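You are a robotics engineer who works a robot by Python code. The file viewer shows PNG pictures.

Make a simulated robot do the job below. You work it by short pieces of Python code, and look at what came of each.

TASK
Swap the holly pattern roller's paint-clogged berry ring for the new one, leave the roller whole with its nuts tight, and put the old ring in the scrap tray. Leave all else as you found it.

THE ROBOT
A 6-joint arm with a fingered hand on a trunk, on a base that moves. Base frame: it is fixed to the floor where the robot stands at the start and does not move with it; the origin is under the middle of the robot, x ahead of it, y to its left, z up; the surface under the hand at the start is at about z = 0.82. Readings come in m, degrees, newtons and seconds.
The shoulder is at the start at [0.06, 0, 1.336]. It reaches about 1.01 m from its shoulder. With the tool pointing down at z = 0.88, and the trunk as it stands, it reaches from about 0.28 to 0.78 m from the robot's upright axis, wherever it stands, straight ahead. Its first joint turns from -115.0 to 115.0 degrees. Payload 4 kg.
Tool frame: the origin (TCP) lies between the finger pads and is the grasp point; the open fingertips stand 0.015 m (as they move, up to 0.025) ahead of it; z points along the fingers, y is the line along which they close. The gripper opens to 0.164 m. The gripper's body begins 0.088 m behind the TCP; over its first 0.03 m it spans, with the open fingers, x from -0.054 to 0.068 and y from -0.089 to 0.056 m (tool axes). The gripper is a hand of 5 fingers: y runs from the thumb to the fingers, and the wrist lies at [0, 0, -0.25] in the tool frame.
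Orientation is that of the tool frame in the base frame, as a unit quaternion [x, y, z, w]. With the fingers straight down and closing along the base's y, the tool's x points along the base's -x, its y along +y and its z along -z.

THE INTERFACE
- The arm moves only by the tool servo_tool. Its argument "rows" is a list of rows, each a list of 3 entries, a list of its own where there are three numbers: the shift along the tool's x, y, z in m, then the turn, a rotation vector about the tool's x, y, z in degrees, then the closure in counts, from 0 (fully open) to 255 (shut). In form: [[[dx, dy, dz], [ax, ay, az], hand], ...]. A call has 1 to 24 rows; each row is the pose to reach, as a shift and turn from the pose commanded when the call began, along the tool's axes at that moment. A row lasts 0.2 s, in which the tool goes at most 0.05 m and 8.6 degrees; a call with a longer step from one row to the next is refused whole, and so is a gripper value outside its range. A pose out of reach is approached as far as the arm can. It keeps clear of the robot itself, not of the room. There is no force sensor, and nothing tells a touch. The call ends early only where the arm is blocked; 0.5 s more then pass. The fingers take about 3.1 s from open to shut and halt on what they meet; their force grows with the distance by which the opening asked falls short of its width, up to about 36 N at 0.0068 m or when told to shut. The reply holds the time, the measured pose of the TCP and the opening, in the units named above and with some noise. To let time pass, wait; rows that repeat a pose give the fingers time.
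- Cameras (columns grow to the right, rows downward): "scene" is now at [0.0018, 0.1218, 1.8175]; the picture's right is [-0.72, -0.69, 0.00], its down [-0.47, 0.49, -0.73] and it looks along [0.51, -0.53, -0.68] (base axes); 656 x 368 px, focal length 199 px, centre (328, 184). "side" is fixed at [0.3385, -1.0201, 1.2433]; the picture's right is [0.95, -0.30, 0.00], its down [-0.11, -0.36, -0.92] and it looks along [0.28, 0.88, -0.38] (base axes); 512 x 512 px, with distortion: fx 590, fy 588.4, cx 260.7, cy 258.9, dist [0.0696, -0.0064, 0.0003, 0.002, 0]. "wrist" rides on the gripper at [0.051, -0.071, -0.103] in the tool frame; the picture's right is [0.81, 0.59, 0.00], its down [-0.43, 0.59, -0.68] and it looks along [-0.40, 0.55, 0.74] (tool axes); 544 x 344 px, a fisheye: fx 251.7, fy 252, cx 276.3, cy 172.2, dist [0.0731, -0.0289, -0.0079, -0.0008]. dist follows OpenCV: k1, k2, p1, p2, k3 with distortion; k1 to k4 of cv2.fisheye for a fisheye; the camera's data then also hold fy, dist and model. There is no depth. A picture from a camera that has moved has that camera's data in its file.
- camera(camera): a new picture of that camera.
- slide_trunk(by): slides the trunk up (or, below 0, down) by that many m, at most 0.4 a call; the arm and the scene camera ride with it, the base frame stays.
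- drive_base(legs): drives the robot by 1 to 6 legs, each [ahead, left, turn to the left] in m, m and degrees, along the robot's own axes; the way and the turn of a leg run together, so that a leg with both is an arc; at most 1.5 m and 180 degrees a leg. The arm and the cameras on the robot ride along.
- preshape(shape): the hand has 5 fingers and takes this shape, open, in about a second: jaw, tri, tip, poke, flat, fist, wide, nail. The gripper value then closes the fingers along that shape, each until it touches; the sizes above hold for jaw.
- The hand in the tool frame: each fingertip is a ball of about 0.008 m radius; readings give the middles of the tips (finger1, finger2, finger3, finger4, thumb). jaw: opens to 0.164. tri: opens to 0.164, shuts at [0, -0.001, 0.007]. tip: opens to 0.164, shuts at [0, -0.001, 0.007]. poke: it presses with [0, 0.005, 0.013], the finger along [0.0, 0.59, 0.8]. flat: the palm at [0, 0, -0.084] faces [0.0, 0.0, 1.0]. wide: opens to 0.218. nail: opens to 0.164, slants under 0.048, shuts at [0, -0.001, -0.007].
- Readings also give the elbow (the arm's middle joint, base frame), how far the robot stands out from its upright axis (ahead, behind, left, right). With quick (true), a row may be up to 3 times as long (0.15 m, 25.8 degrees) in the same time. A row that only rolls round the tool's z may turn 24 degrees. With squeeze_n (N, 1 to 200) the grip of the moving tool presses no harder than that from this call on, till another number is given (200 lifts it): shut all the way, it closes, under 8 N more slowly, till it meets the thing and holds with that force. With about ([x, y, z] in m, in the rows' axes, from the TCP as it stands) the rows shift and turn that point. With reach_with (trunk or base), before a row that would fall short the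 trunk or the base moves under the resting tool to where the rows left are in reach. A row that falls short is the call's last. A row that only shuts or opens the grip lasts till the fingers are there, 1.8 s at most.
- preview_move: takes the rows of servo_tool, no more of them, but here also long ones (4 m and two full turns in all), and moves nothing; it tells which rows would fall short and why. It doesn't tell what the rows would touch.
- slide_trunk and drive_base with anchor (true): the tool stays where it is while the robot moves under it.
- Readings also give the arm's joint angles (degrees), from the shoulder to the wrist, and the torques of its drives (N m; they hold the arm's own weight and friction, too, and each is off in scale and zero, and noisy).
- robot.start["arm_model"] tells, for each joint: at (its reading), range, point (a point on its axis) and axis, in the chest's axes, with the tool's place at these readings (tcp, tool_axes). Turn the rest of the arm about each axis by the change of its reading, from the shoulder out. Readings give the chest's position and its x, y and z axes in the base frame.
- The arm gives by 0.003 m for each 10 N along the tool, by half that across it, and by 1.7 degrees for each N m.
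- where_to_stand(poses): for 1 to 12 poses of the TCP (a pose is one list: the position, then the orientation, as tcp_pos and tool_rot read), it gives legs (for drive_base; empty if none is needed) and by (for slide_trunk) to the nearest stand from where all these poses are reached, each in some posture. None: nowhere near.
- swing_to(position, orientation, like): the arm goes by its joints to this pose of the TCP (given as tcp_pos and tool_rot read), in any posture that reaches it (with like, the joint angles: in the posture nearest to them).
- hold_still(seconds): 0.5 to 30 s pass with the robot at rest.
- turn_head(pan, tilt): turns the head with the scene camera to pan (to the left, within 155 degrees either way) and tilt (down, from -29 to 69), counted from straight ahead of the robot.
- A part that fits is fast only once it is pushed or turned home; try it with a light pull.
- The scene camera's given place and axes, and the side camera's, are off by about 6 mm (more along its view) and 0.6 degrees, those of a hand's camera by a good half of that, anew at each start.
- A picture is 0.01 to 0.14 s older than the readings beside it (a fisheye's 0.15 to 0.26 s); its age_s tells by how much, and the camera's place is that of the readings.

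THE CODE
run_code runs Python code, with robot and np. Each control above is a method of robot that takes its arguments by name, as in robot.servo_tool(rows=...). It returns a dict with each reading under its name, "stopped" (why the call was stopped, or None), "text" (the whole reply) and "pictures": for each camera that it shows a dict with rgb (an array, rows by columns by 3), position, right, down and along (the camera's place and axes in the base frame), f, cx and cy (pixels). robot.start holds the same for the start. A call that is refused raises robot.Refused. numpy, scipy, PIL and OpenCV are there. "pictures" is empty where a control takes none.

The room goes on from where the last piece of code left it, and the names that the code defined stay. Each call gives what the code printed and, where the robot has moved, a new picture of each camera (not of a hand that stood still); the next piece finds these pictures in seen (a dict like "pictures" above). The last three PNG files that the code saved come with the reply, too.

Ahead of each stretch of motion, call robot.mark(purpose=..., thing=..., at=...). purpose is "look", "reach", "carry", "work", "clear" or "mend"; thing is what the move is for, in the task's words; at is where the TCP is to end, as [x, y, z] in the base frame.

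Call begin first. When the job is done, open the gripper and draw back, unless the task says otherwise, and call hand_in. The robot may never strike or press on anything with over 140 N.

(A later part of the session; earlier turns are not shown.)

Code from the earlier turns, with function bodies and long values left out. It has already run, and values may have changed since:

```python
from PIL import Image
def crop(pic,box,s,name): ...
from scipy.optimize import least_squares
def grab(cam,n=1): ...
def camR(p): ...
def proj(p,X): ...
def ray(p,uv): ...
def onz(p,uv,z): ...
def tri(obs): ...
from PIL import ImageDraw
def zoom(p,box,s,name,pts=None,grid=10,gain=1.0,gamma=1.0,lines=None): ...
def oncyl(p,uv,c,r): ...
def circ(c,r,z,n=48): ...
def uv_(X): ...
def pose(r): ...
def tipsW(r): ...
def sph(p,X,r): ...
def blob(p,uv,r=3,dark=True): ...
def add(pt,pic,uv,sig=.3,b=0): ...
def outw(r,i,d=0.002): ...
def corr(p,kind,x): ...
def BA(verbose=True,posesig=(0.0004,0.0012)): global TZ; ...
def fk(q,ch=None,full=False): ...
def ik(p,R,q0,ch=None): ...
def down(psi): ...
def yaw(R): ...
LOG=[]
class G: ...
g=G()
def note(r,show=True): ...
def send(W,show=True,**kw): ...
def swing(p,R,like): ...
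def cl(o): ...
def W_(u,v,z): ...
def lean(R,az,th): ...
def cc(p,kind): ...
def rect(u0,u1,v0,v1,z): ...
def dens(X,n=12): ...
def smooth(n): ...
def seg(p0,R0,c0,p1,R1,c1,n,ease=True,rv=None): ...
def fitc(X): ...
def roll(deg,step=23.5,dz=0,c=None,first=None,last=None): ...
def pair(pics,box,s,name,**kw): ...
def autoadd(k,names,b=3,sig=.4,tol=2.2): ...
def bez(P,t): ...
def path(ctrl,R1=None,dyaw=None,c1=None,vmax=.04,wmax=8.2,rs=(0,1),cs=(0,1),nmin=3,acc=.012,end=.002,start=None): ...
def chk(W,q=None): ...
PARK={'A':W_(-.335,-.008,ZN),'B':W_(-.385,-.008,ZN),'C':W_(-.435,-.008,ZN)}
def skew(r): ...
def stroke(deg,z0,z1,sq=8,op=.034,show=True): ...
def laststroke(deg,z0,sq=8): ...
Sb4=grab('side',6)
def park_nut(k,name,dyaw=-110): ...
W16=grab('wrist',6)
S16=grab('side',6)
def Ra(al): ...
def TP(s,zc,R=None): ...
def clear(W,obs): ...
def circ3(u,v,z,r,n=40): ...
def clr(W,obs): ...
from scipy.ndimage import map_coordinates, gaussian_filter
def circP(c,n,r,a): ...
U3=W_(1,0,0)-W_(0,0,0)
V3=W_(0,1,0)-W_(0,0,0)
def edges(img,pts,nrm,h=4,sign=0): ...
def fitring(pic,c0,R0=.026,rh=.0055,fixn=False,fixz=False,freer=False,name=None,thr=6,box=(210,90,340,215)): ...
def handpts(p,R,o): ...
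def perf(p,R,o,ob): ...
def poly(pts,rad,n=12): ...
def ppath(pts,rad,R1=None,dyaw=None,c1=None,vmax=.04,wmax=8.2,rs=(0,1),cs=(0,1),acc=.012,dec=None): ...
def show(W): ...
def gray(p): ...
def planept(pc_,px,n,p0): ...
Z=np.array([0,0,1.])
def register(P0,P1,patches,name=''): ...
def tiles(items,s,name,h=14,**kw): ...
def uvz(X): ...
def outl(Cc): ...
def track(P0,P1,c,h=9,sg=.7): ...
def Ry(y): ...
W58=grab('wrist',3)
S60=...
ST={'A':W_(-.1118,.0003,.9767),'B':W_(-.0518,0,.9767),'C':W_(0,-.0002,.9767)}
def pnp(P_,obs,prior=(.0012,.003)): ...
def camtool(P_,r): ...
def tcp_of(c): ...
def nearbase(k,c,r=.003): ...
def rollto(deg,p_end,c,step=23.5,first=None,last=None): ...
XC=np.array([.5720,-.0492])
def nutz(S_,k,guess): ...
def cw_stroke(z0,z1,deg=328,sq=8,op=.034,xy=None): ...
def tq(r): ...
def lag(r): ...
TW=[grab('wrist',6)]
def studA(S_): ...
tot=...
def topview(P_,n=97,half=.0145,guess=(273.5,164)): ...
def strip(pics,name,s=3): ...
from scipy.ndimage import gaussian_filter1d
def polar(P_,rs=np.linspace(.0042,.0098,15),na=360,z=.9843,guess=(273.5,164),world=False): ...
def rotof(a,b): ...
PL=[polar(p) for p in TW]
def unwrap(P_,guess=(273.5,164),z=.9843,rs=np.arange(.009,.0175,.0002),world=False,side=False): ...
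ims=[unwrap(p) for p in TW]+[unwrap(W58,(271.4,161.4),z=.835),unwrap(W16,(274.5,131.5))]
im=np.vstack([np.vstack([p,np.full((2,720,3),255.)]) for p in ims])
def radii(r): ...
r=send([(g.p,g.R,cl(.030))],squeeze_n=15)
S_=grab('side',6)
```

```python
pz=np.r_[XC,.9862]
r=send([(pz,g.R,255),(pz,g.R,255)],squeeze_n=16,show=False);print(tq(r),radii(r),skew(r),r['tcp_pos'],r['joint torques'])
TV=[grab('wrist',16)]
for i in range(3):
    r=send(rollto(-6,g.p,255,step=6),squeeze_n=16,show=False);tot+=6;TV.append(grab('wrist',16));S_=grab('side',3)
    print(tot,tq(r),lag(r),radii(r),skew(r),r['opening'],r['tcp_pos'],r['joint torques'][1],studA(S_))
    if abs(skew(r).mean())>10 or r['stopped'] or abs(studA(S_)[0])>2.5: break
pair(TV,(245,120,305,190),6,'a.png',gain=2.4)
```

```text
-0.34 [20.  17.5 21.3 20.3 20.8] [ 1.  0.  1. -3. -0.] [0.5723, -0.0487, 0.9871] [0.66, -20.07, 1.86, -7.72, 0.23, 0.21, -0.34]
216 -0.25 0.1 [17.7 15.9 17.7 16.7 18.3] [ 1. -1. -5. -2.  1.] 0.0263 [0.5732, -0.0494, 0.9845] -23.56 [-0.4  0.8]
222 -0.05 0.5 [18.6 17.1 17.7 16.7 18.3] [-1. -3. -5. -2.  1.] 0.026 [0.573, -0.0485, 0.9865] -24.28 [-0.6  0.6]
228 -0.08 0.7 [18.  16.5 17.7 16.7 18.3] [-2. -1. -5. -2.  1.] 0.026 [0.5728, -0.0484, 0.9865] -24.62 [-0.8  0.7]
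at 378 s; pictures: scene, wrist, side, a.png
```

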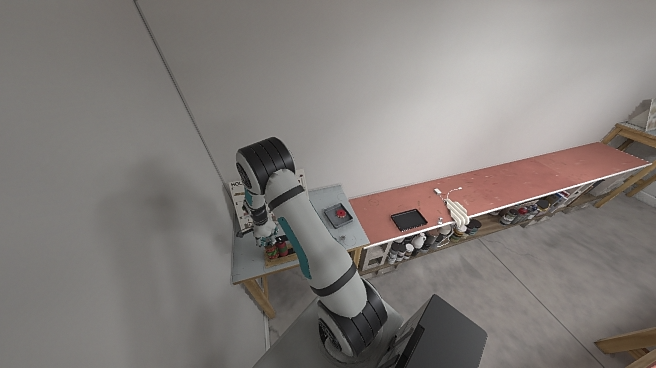

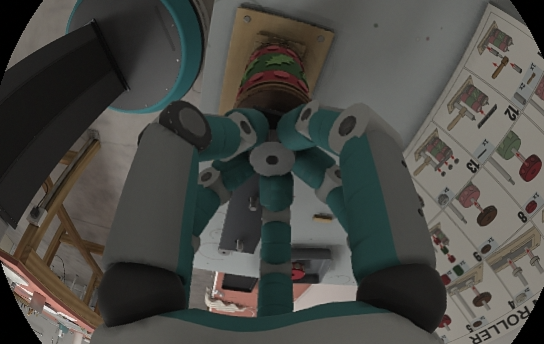

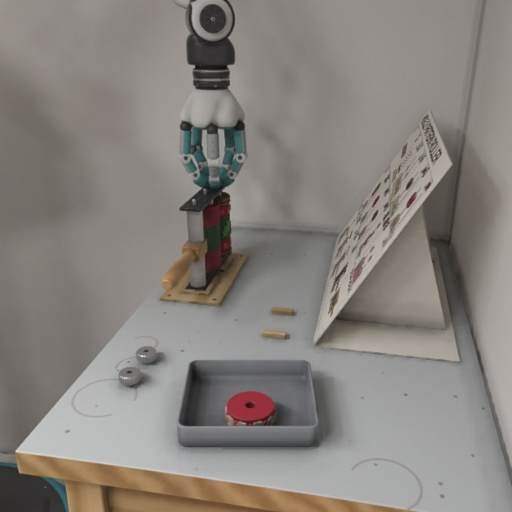

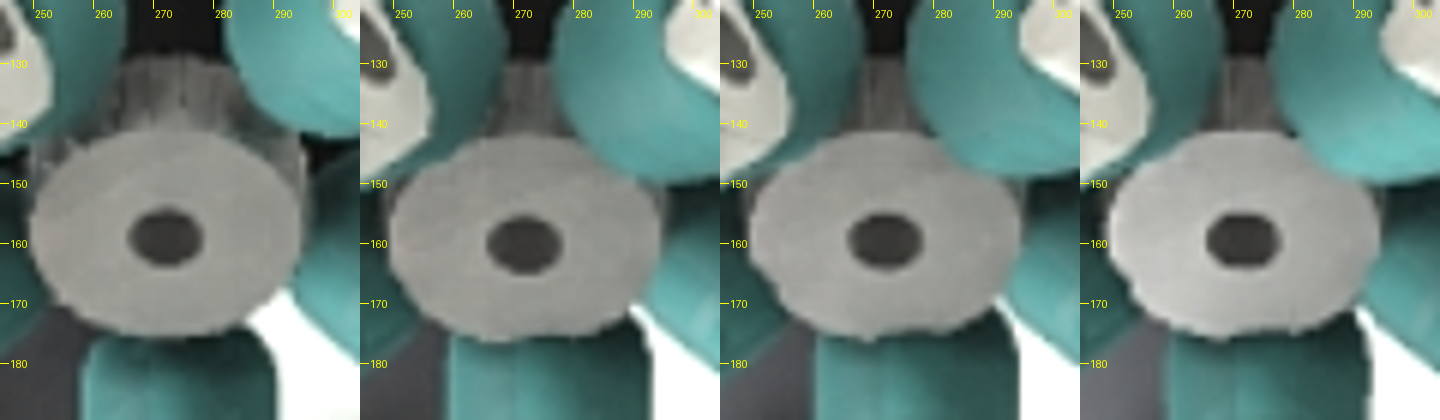

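```python
def stripes(P_,guess=(272,160)):
    q=blob(P_,guess,7);c=cc(P_,'wrist');pt,Rt=tcp_of(c);X=onz(c,q,.9838)
    a=np.radians(np.arange(14,95,.5));ex=Rt.apply([1,0,0]);ey=-Rt.apply([0,1,0]);out=[]
    for dz in np.arange(.001,.0101,.0005):
        px=proj(c,X+.013*(np.outer(np.cos(a),ex)+np.outer(np.sin(a),ey))-Z*dz)
        out.append(np.stack([map_coordinates(P_['avg'][...,k],[px[:,1],px[:,0]],order=3) for k in range(3)],-1))
    return np.array(out),yaw(Rt)
SS=[stripes(p) for p in [TW[-1]]+TV];print([round(s[1],1) for s in SS])
im=np.vstack([np.vstack([s[0]/np.median(s[0][3:15,70:90]),np.full((1,s[0].shape[1],3),2.)]) for s in SS])
I=Image.fromarray(np.clip((im-1)*350+128,0,255).astype(np.uint8)).resize((im.shape[1]*8,im.shape[0]*8),Image.BICUBIC);d=ImageDraw.Draw(I)
for a in range(15,95,5): d.line([(a-14)*16+4,0,(a-14)*16+4,10],fill=(255,255,0));d.text(((a-14)*16+6,10),str(a),fill=(255,255,0))
I.save('a.png')
zoom(TV[-1],(170,70,390,300),5,'b.png',gain=1.6)
```

```text
[np.float64(-140.9), np.float64(-141.0), np.float64(-146.9), np.float64(-152.4), np.float64(-158.5)]
at 378 s; pictures: a.png, b.png
```

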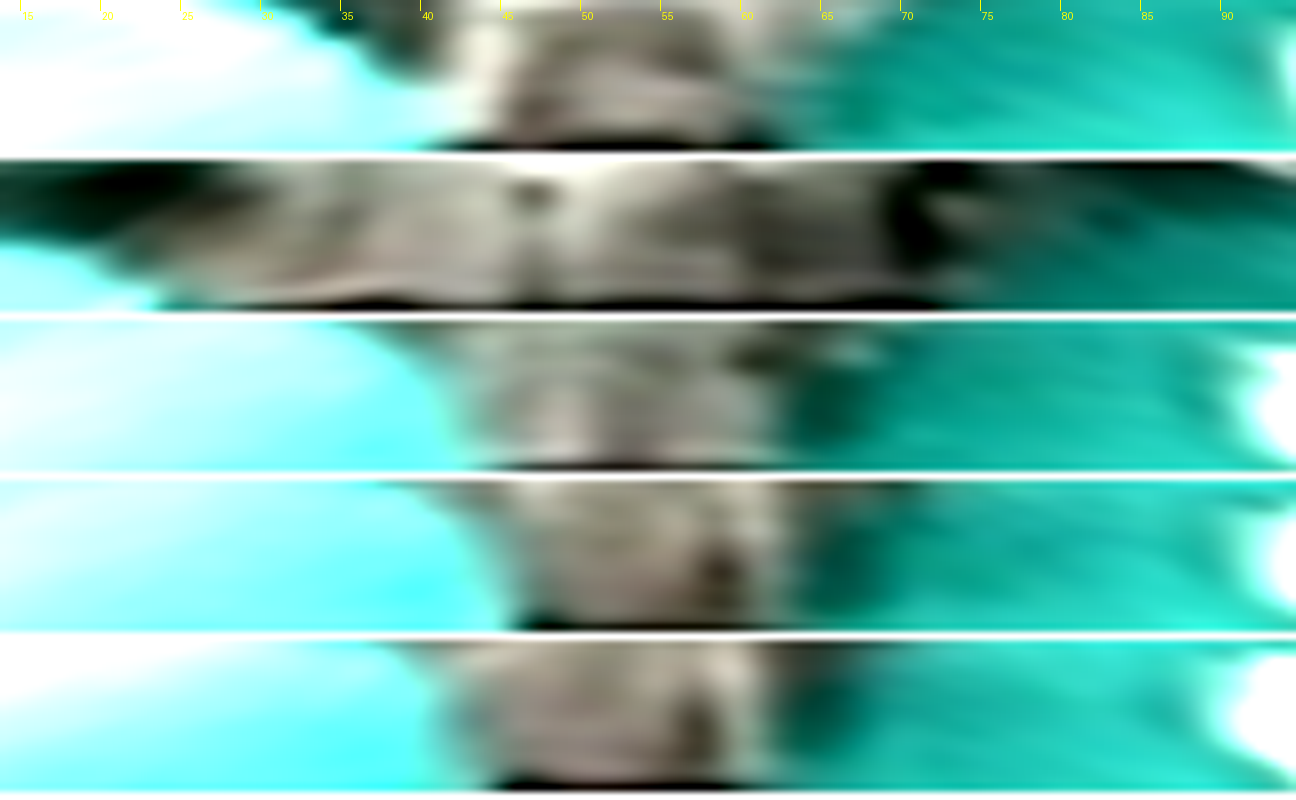

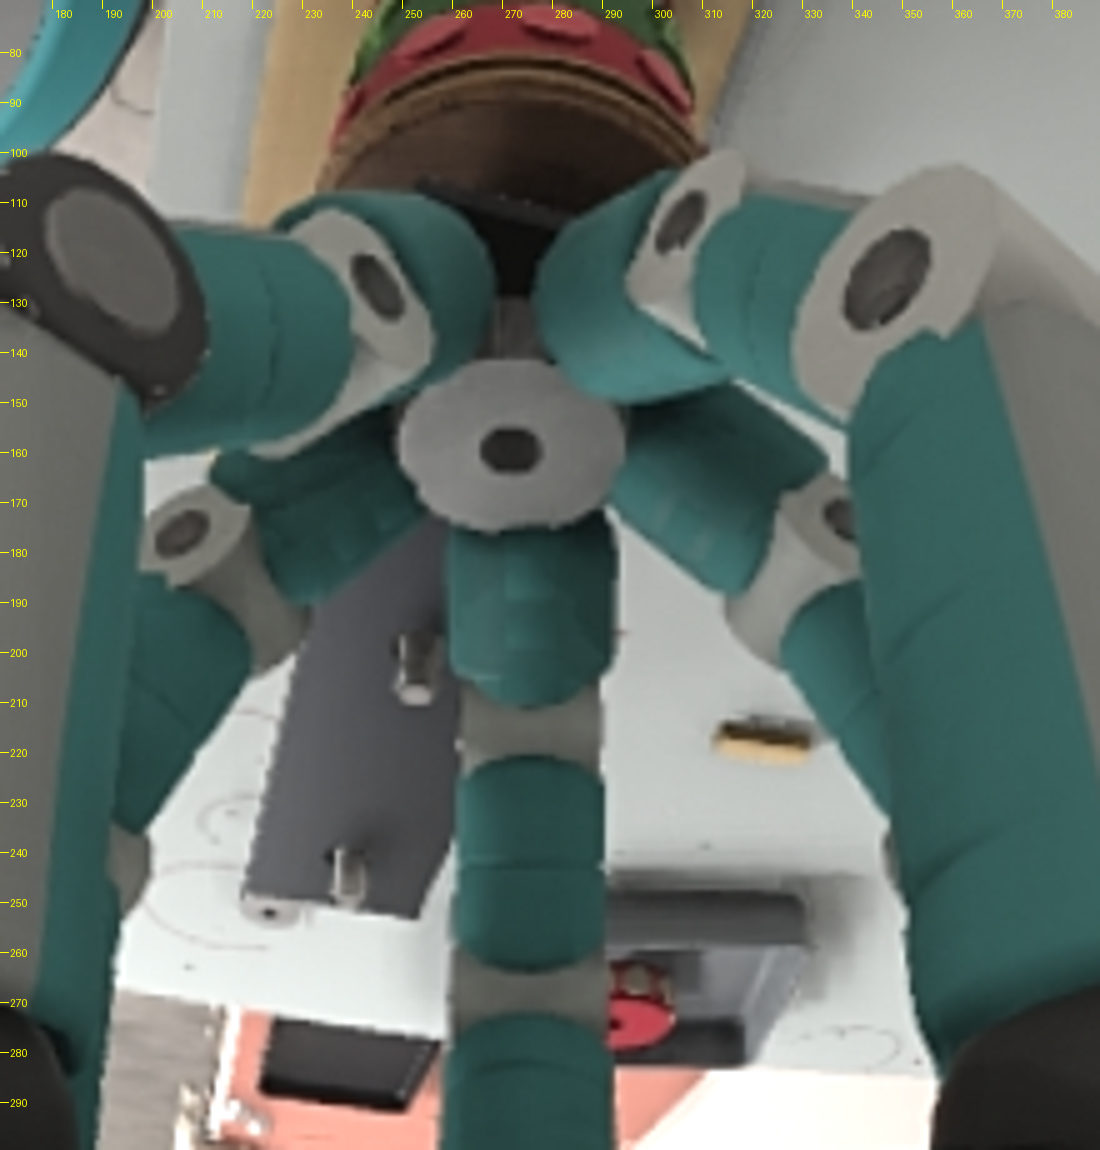

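```python
r=send([(g.p,g.R,255)],squeeze_n=28,show=False);print(tq(r),lag(r),radii(r),skew(r),r['opening'],r['tcp_pos'],r['joint torques'])
TV2=[grab('wrist',16)]
for i in range(3):
    r=send(rollto(-6,g.p,255,step=6),squeeze_n=28,show=False);tot+=6;TV2.append(grab('wrist',16));S_=grab('side',3)
    print(tot,tq(r),lag(r),radii(r),skew(r),r['opening'],r['tcp_pos'],r['joint torques'][1],studA(S_))
    if abs(skew(r).mean())>10 or r['stopped'] or abs(studA(S_)[0])>2.5 or tq(r)>.25 or radii(r).mean()<15: break
pair(TV2,(245,120,305,190),6,'a.png',gain=2.4)
def stripeplot(pics,name):
    SS=[stripes(p) for p in pics];print([round(s[1],1) for s in SS])
    im=np.vstack([np.vstack([s[0]/np.median(s[0][3:15,70:90]),np.full((1,s[0].shape[1],3),2.)]) for s in SS])
    I=Image.fromarray(np.clip((im-1)*350+128,0,255).astype(np.uint8)).resize((im.shape[1]*8,im.shape[0]*8),Image.BICUBIC);d=ImageDraw.Draw(I)
    for a in range(15,95,5): d.line([(a-14)*16+4,0,(a-14)*16+4,10],fill=(255,255,0));d.text(((a-14)*16+6,10),str(a),fill=(255,255,0))
    I.save(name)
stripeplot(TV[-1:]+TV2,'b.png')
```

```text
0.06 0.8 [16.4 16.5 16.5 18.1 18.6] [ 2. -1. -3.  1.  1.] 0.027 [0.573, -0.0485, 0.9862] [-0.16, -24.73, 1.65, -9.41, 0.57, 0.1, 0.06]
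234 0.03 0.7 [16.4 16.5 16.5 18.1 18.6] [ 2. -1. -3.  1.  1.] 0.0267 [0.5732, -0.0488, 0.9863] -24.6 [-0.4  0.8]
240 -0.03 0.6 [15.5 16.1 17.2 18.5 18.6] [-1. -4. -6. -6.  1.] 0.0269 [0.5733, -0.0484, 0.9863] -24.31 [-0.8  0.8]
246 0.06 0.4 [16.5 15.1 17.2 18.4 17.6] [-6. -9. -6. -8. -1.] 0.0268 [0.5735, -0.0487, 0.9863] -23.62 [-0.7  0.8]
[np.float64(-158.5), np.float64(-158.4), np.float64(-164.3), np.float64(-170.4), np.float64(-176.5)]
at 380 s; pictures: scene, wrist, side, a.png, b.png
```

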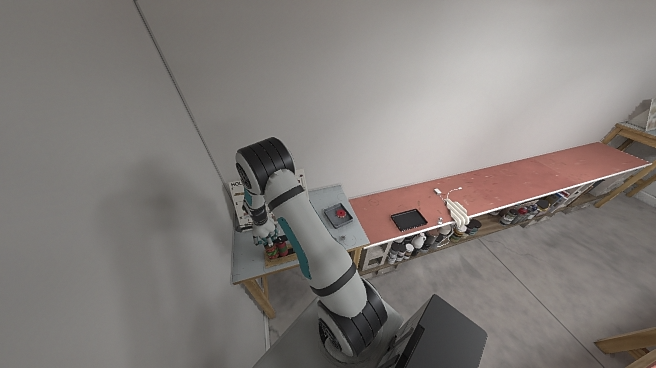

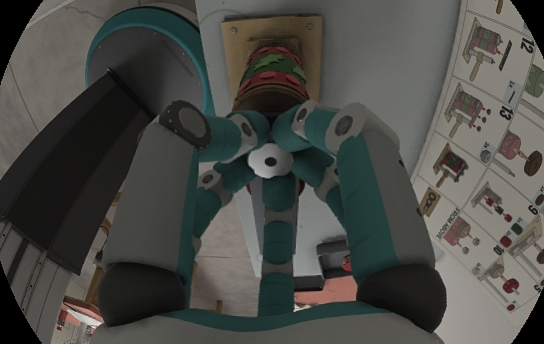

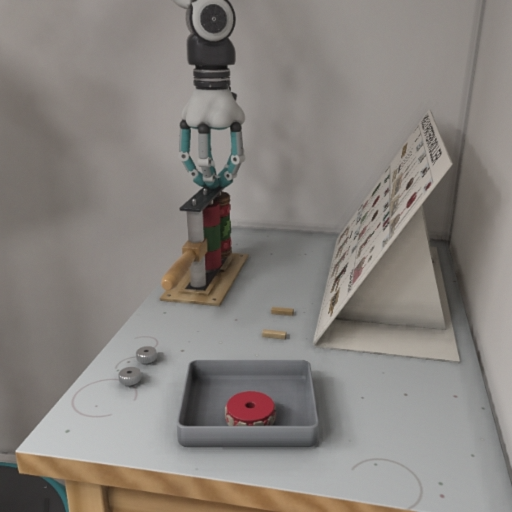

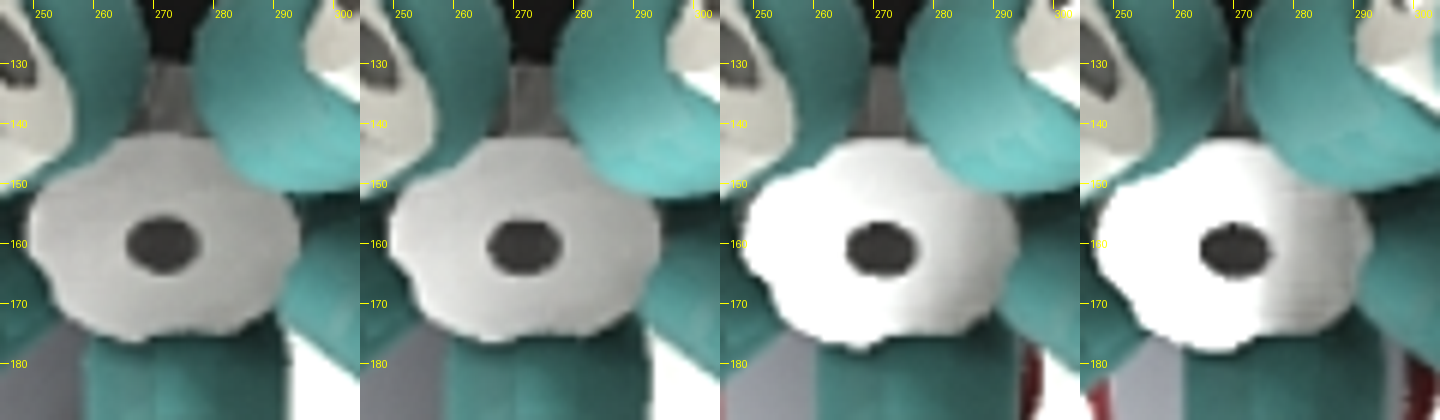

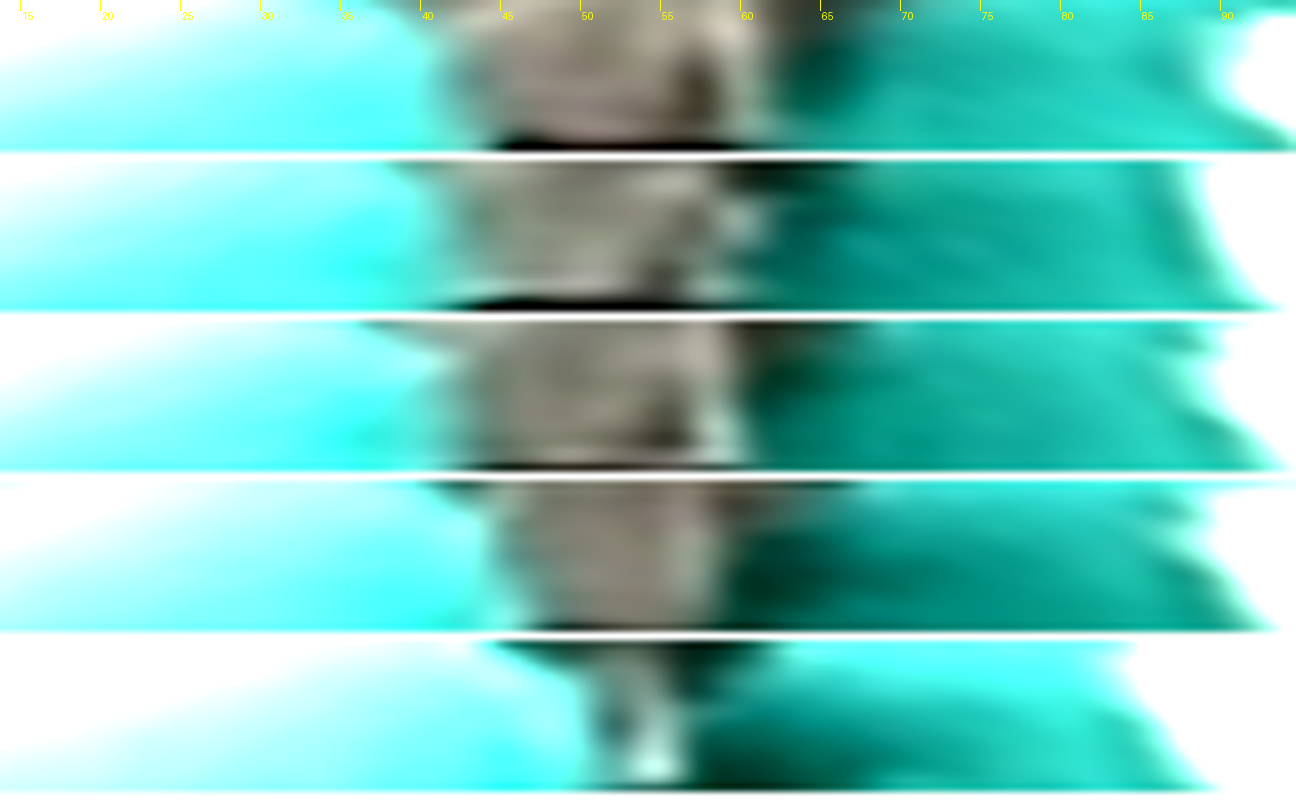

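```python
robot.mark(purpose='clear',thing='nut of the pattern rod',at=[float(g.p[0]),float(g.p[1]),1.02])
r=send([(g.p+[0,0,.001],g.R,cl(.036)),(g.p+[0,0,.001],g.R,cl(.036))],squeeze_n=8,show=False)
r=send([(g.p+[0,0,.002],g.R,cl(.036))],show=False) if radii(r).min()<22 else r
print(radii(r),skew(r),r['opening'],r['tcp_pos'])
Wr=grab('wrist',6);Sr=grab('side',6);print(blob(Wr,(273,160),7),studA(Sr))
PNb=np.r_[PARK['B'][:2],.8354]
Ws=ppath([np.r_[g.p[:2],1.04],W_(-.383,-.0036,1.03),PNb],[.035,.13],dyaw=130.5,rs=(.08,.8),vmax=.042,acc=.01,dec=.005)
show(Ws);Q=chk(Ws)
zoom(Wr,(205,80,345,220),6,'a.png',gain=1.6)
```

```text
[26.  26.8 26.2 25.9 25.5] [ 0. -2. -1.  0.  0.] 0.0365 [0.5728, -0.0471, 0.9861]
(np.float64(272.58097504120263), np.float64(158.57128549524325)) [-0.3  0.7]
[0.0005 0.0008] 0.9935 -177 199
[0.0003 0.0008] 1.0093 -177 199
[-0.0091  0.0007] 1.0317 -177 199
[-0.0325  0.0004] 1.039 -169 199
[-0.0575  0.0001] 1.0385 -161 199
[-0.0825 -0.0001] 1.0378 -153 199
[-0.1076 -0.0004] 1.0372 -145 199
[-0.1326 -0.0007] 1.0365 -137 199
[-0.1577 -0.001 ] 1.0359 -129 199
[-0.1827 -0.0013] 1.0352 -121 199
[-0.2077 -0.0016] 1.0346 -113 199
[-0.2328 -0.0019] 1.0339 -105 199
[-0.2578 -0.0022] 1.033 -97 199
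[-0.2827 -0.0024] 1.0304 -89 199
[-0.307  -0.0027] 1.0245 -81 199
[-0.3299 -0.003 ] 1.0144 -73 199
[-0.3494 -0.0032] 0.9989 -65 199
[-0.3648 -0.0034] 0.9793 -57 199
[-0.3748 -0.0035] 0.9564 -49 199
[-0.3812 -0.0036] 0.9278 -47 199
[-0.383  -0.0036] 0.9006 -47 199
[-0.3831 -0.0036] 0.8781 -47 199
[-0.3831 -0.0036] 0.8603 -47 199
[-0.3831 -0.0036] 0.8472 -47 199
[-0.3831 -0.0036] 0.8389 -47 199
[-0.3831 -0.0036] 0.8354 -47 199
rows 26 q min [  6.  33.   0.  98.  -0.  18. -94.] max [ 50.  64.   0. 116.   0.  35.  81.] end [ 50.  64.   0.  98.  -0.  18. -94.]
at 383 s; pictures: scene, wrist, side, a.png
```

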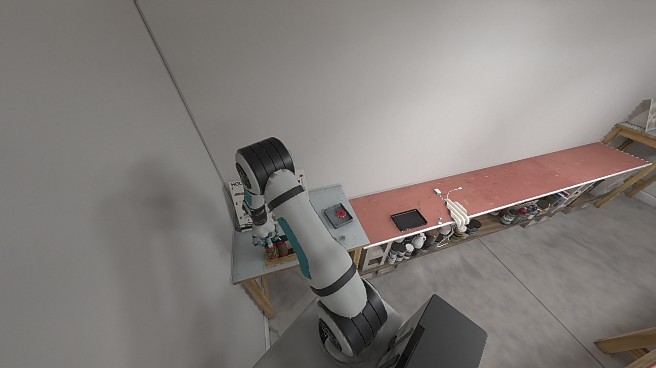

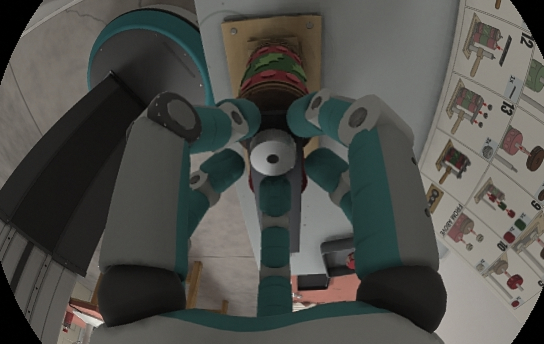

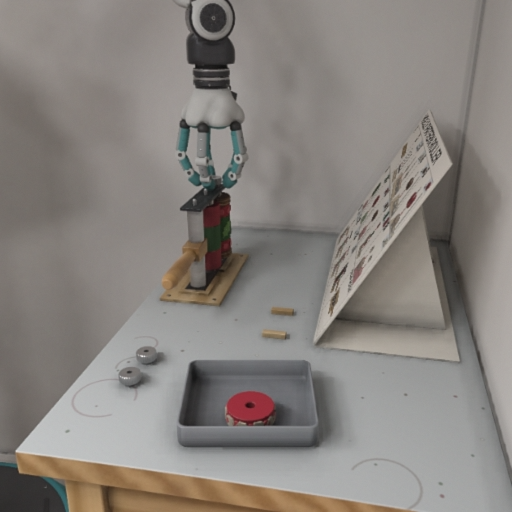

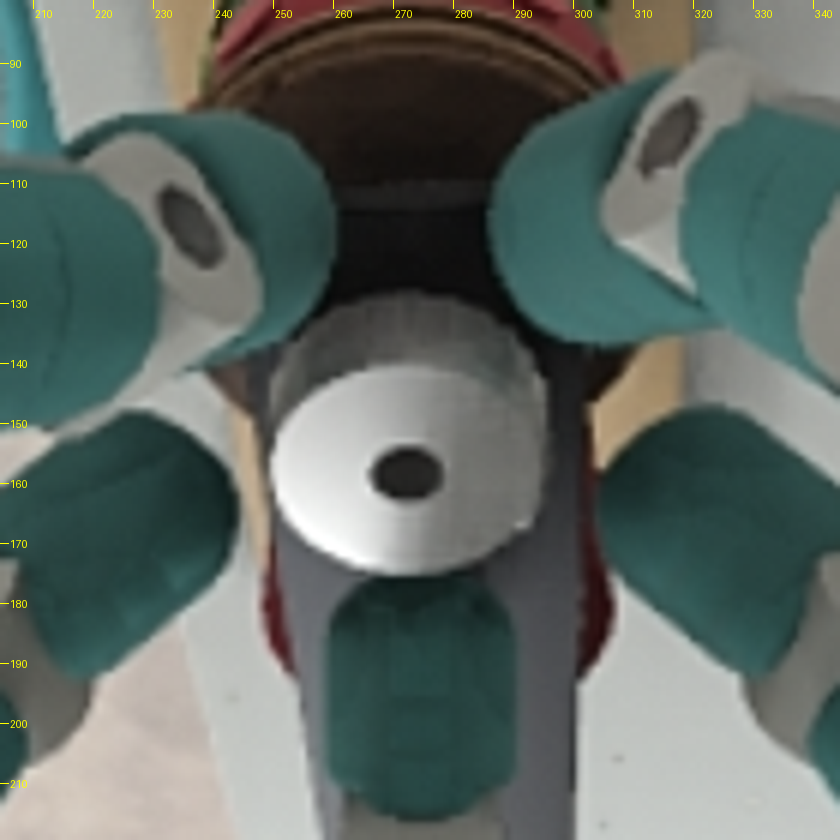

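```python
Ws=ppath([np.r_[g.p[:2],1.04],W_(-.383,-.0036,1.03),PNb],[.035,.13],dyaw=118,rs=(.08,.8),vmax=.044,wmax=8.5,acc=.01,dec=.0055)
print(len(Ws))
robot.mark(purpose='reach',thing='nut of the inker rod',at=[float(x) for x in PNb])
R64=send(Ws)
W64=grab('wrist',3);q=blob(W64,(272,161),7);print(q)
if abs(q[0]-273.5)<5 and abs(q[1]-162)<4.5:
    R65=send([(g.p,g.R,255)],squeeze_n=8);W65=grab('wrist',3);print(skew(R65),radii(R65),blob(W65,(273,162),7))
    pair([W64,W65],(205,90,345,220),5,'a.png',gain=1.4)
```

```text
23
t 387.6 stop None tcp [ 0.3798 -0.3826  0.8368] err mm [ 0.6 -1.8  1.4] rot err [ 0.1 -0.1  0. ] yaw -59.0 open 0.036
  q [50.2, 63.6, 0.0, 98.1, 0.5, 18.3, -81.7] tq [0.49, -21.14, 1.98, -5.65, 0.32, 0.13, -0.34] chest z 1.3363
  tips [[24.8, -7.9, 7.1], [15.5, 19.7, 5.6], [-15.1, 21.4, 7.5], [-24.6, -8.2, 6.5], [0.0, -25.5, 5.7]]
(np.float64(277.640307264928), np.float64(158.59509875199157))
t 389.0 stop None tcp [ 0.3786 -0.3826  0.8365] err mm [-0.6 -1.8  1.1] rot err [0.1 0.1 0. ] yaw -59.0 open 0.0219
  q [50.1, 63.5, 0.0, 98.2, 0.0, 18.3, -81.2] tq [0.74, -21.03, 1.8, -6.85, 0.24, -0.13, -0.36] chest z 1.3362
  tips [[17.1, -4.7, 6.2], [10.5, 15.3, 6.9], [-11.5, 14.0, 7.4], [-17.0, -5.8, 7.0], [0.6, -17.2, 5.8]]
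[3. 2. 3. 1. 2.] [17.7 18.6 18.1 18.  17.2] (np.float64(274.1850622578672), np.float64(161.4128394497718))
at 389 s; pictures: scene, wrist, side, a.png
```

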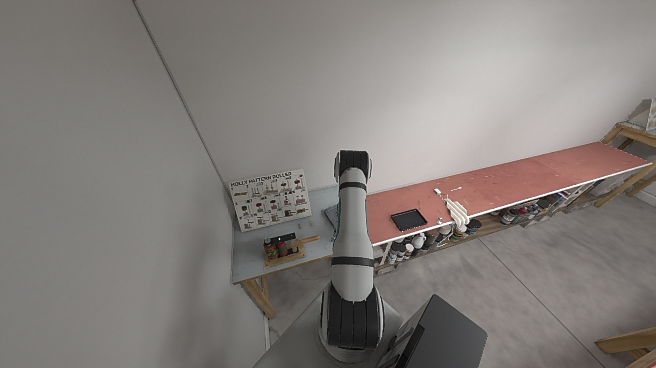

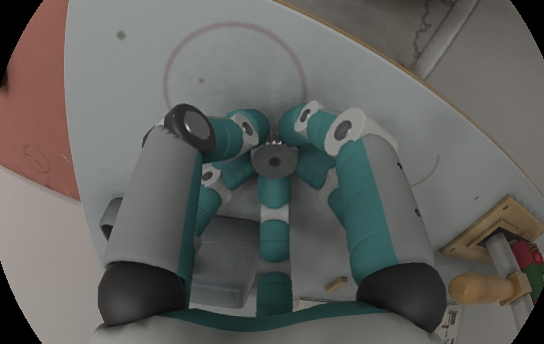

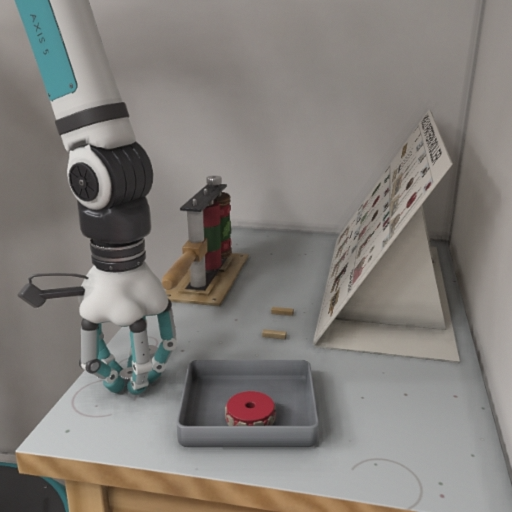

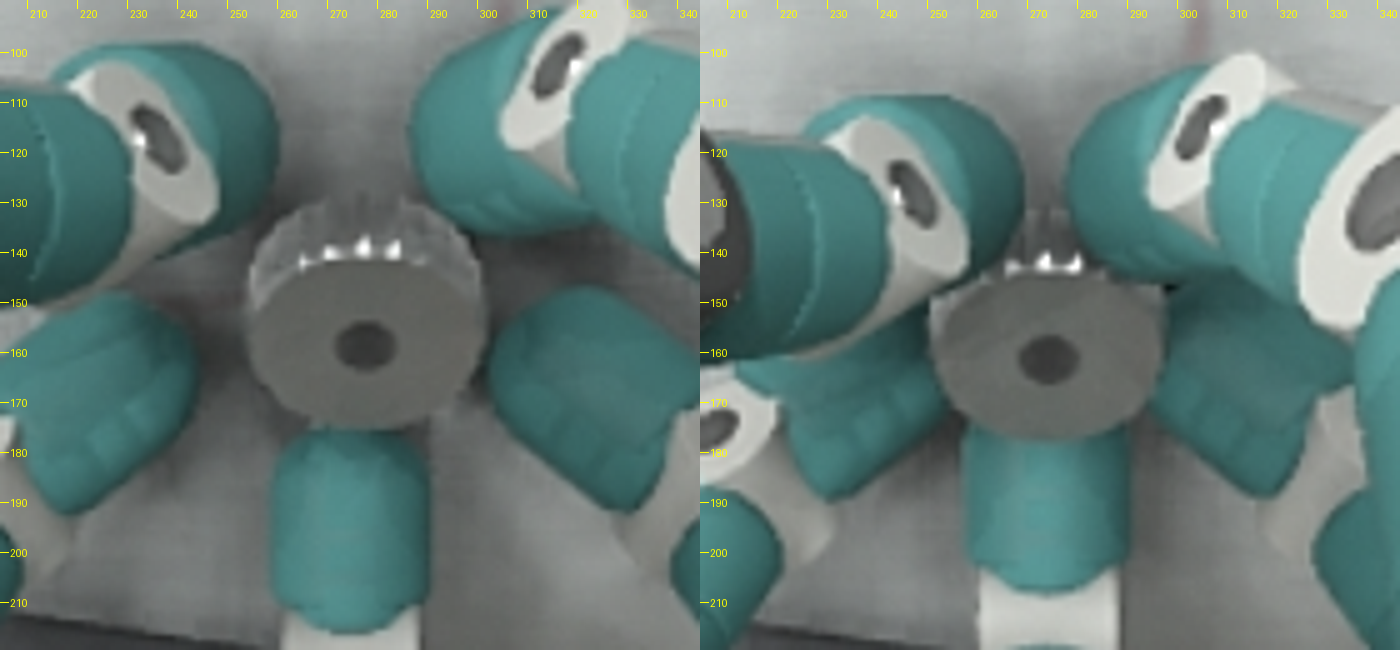

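```python
S65=grab('side',8)
print('stud shifts',track(S60,S65,(194.3,201.5),h=4),track(S60,S65,(205.1,191),h=3),track(S60,S65,(184,208),h=4))
XB=W_(-.0515,.0006,0)[:2];hv=np.r_[XB,1.007]
Ws=ppath([np.r_[g.p[:2],1.03],W_(-.17,0,1.045),np.r_[XB,1.04],hv],[.13,.08,.035],dyaw=63-yaw(g.R),rs=(.08,.9),vmax=.042,wmax=8.5,acc=.009,dec=.0045)
Q=chk(Ws)
robot.mark(purpose='carry',thing='nut of the inker rod',at=[float(XB[0]),float(XB[1]),.99])
R66=send(Ws,squeeze_n=8)
W66=grab('wrist',6);S66=grab('side',8);print(skew(R66),blob(W66,(273,162),7))
c0=cc(W66,'wrist');NC=np.r_[ST['C'][:2],.984];q=proj(c0,[ST['A'],NC,nearbase('B',c0)]);print(q)
tiles([(W66,q[0]),(W66,q[1]),(W66,(274,128))],15,'a.png',h=16,gain=1.8,gamma=.8)
pair([Sb4,S66],(170,140,240,210),10,'b.png',gain=1.3)
```

```text
stud shifts (array([193.8102, 201.3775]), np.float32(0.11)) (array([204.9005, 190.9311]), np.float32(0.18)) (array([183.1158, 207.865 ]), np.float32(0.08))
rows 22 q min [  11.   32.    0.   99.   -0.   18. -166.] max [ 50.  63.   0. 116.   0.  34. -81.] end [  11.   39.    0.  110.    0.   31. -164.]
t 393.9 stop None tcp [ 0.5465 -0.0939  1.007 ] err mm [0.3 0.4 0. ] rot err [-0.1 -0.1 -0.1] yaw 62.9 open 0.0221
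  q [11.0, 39.1, 0.0, 110.1, -0.2, 30.6, -163.8] tq [0.43, -20.38, 2.07, -8.51, 0.28, 0.02, -0.47] chest z 1.3363
  tips [[17.1, -4.7, 6.2], [10.1, 14.5, 6.4], [-11.5, 14.0, 7.4], [-18.3, -4.8, 6.7], [0.6, -17.2, 5.8]]
[ 3.  1.  3. -3.  2.] (np.float64(272.9319139897943), np.float64(162.3039446752562))
[[361.6823  83.2525]
 [212.2567 172.6478]
 [274.506  119.6007]]
at 394 s; pictures: scene, wrist, side, a.png, b.png
```

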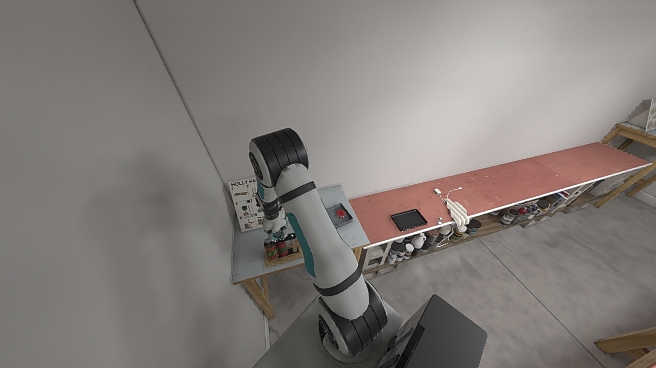

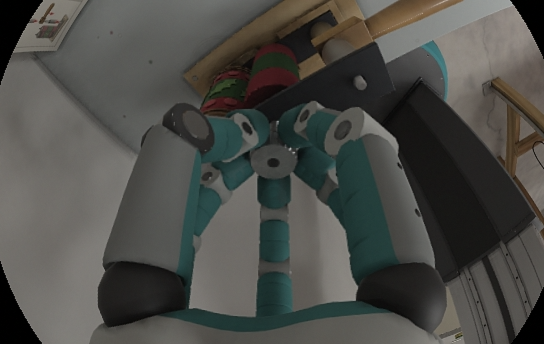

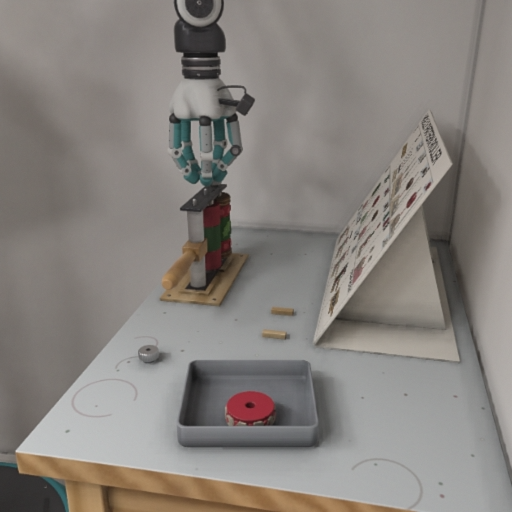

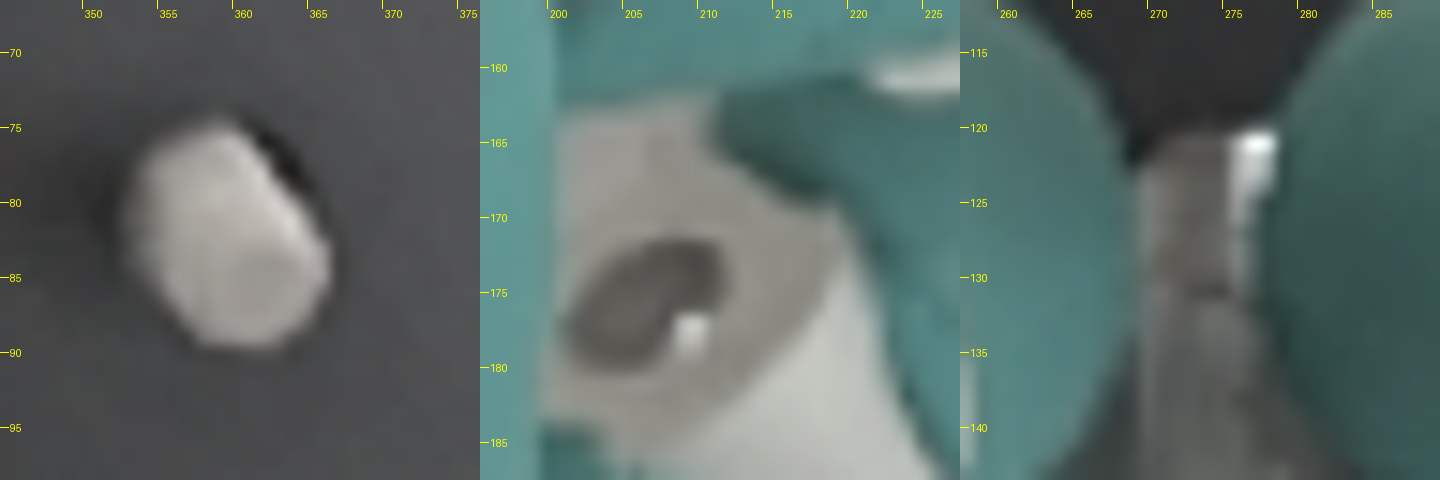

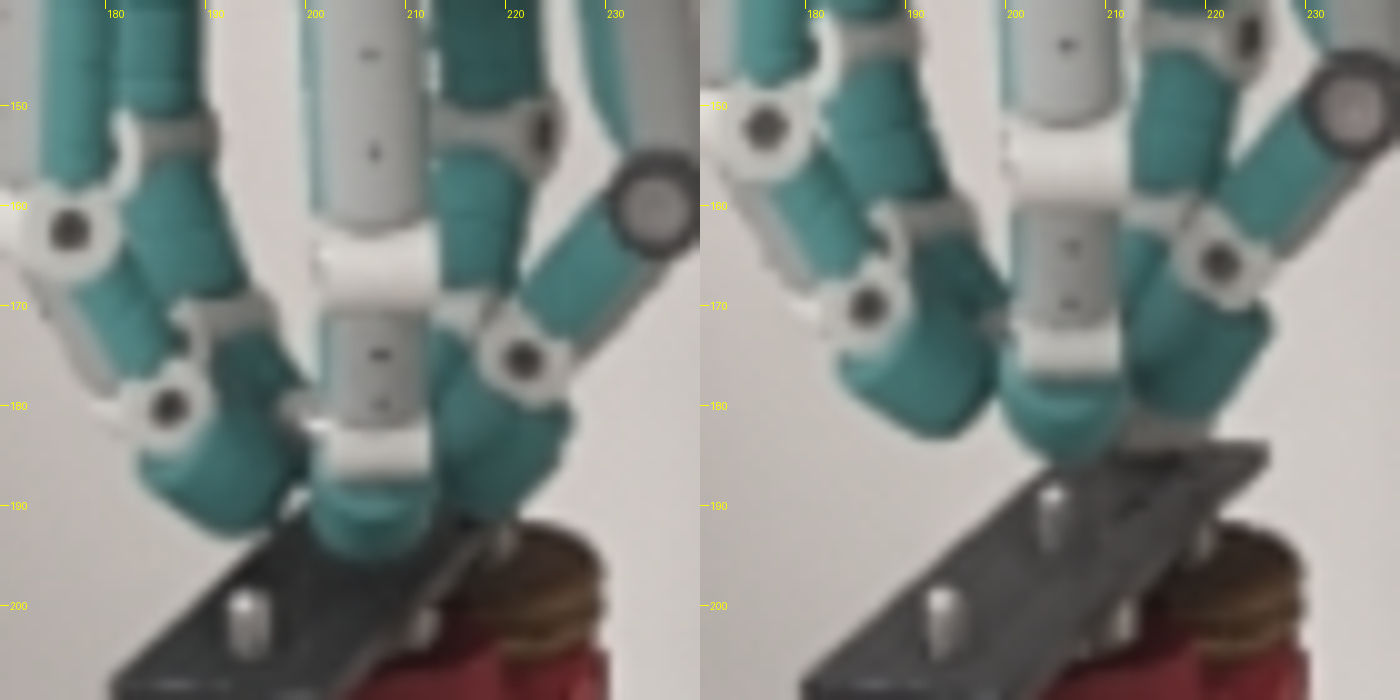

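```python
def midcol(S_,a,b,row):
    a=np.array(blob(S_,a,2));b=np.array(blob(S_,b,2));m=(a+b)/2;return m[0]+.055*(row-m[1]),a,b
ref=midcol(Sb4,(186.3,180.2),(221.7,175.5),178);print(ref,midcol(S66,(186.2,170.1),(221.4,165.6),178))
sh=track(Sb4,S66,(194.2,201.5),h=4)[0]-[194.2,201.5];print('roller shift A',sh)
p1=g.p-V3*.0011-U3*.0002;p1[2]=.9945
R67=send(seg(g.p,g.R,g.c,p1,g.R,g.c,4)+[(p1,g.R,g.c)],squeeze_n=8)
S67=grab('side',8);W67=grab('wrist',4);m=midcol(S67,(186,178),(221.3,173.4),178);off=(m[0]-ref[0]-sh[0]*.55)*1.65;print(m,'lateral mm',off)
if abs(off)<.8:
    R68=send([(np.r_[p1[:2],z],g.R,255) for z in(.9932,.9917,.9902,.989,.989)],squeeze_n=8)
    W68=grab('wrist',4);S68=grab('side',6);print(skew(R68),blob(W68,(273,162),7))
    pair([W67,W68],(225,100,325,200),6,'a.png',gain=1.6)
    pair([Sb4,S68],(170,140,240,210),10,'b.png',gain=1.3)
```

```text
(np.float64(204.21451813974852), array([186.492 , 180.2791]), array([221.9301, 175.5953])) (np.float64(204.49883486313854), array([186.3638, 170.1909]), array([221.5341, 165.8134]))
roller shift A [-0.3815 -0.5   ]
t 395.0 stop None tcp [ 0.5447 -0.0935  0.9941] err mm [-0.5  0.5 -0.4] rot err [-0.1 -0.1 -0.1] yaw 62.9 open 0.0222
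  q [11.0, 40.7, 0.0, 109.9, -0.2, 29.2, -163.7] tq [0.46, -19.79, 1.19, -8.24, -0.01, -0.07, -0.33] chest z 1.3363
  tips [[17.1, -4.7, 6.2], [10.1, 14.5, 6.4], [-11.5, 14.0, 7.4], [-18.3, -4.8, 6.7], [0.6, -17.2, 5.8]]
(np.float64(203.43142218491337), array([185.7511, 178.1474]), array([220.8884, 173.7918])) lateral mm -0.9459373261379754
at 395 s; pictures: scene, wrist, side
```

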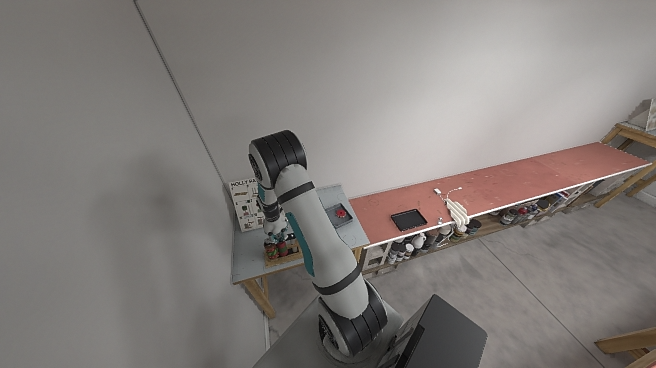

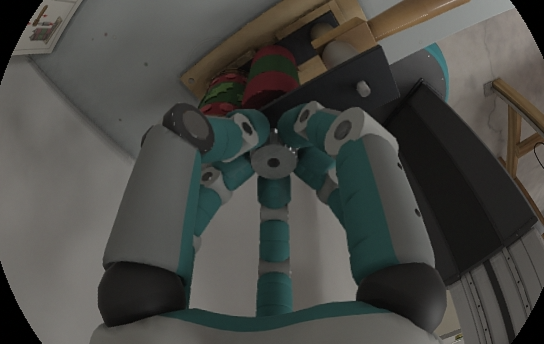

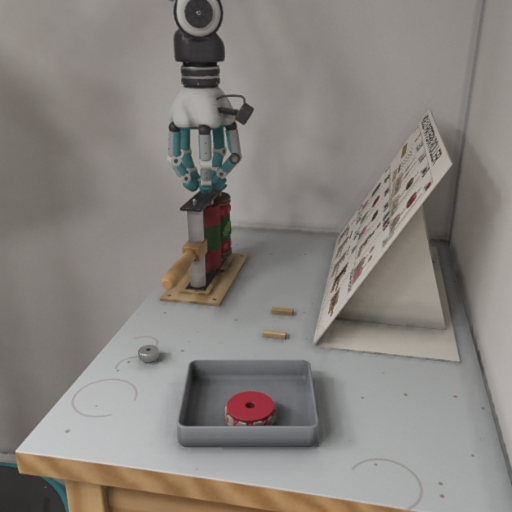

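```python
qa=track(W66,W67,(360,82),h=9);print(qa)
c66=cc(W66,'wrist');Xa=onz(c66,(360,82),.973)
def campos(d): 
    q=dict(c66);q['position']=np.array(c66['position'])+d;return q
f=least_squares(lambda x:proj(campos(U3*x[0]+V3*x[1]+Z*(-.0125)),Xa)[0]-qa[0],[0,0],x_scale=1e-3);print('moved u,v mm',f.x*1000)
p2=p1+V3*.0005+U3*np.clip(-(f.x[0]+.0002)*.5,-.0005,.0005)
R68=send([(np.r_[p2[:2],z],g.R,255) for z in(.9937,.9922,.9905,.989,.989)],squeeze_n=8)
W68=grab('wrist',4);S68=grab('side',6);print(skew(R68),blob(W68,(273,162),7),midcol(S68,(186,181.5),(221.3,177),178))
pair([W67,W68],(225,100,325,200),6,'a.png',gain=1.6)
pair([Sb4,S68],(170,140,240,210),10,'b.png',gain=1.3)
```

```text
(array([363.466 ,  87.8812]), np.float32(0.22))
moved u,v mm [-0.6638 -2.4713]
t 396.3 stop None tcp [ 0.5457 -0.0942  0.9884] err mm [-0.  -0.2 -0.6] rot err [-0.1 -0.1 -0.1] yaw 62.9 open 0.022
  q [11.0, 41.4, 0.0, 109.6, -0.1, 28.7, -163.8] tq [1.76, -19.67, 1.76, -7.76, 0.34, 0.04, -0.41] chest z 1.3363
  tips [[17.1, -4.7, 6.2], [10.1, 14.5, 6.4], [-11.5, 14.0, 7.4], [-18.3, -4.8, 6.7], [0.6, -17.2, 5.8]]
[ 3.  1.  3. -3.  2.] (np.float64(273.1958128682305), np.float64(162.00603869742054)) (np.float64(203.83406570221518), array([186.3705, 181.4133]), array([221.4271, 176.9414]))
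at 396 s; pictures: scene, wrist, side, a.png, b.png
```

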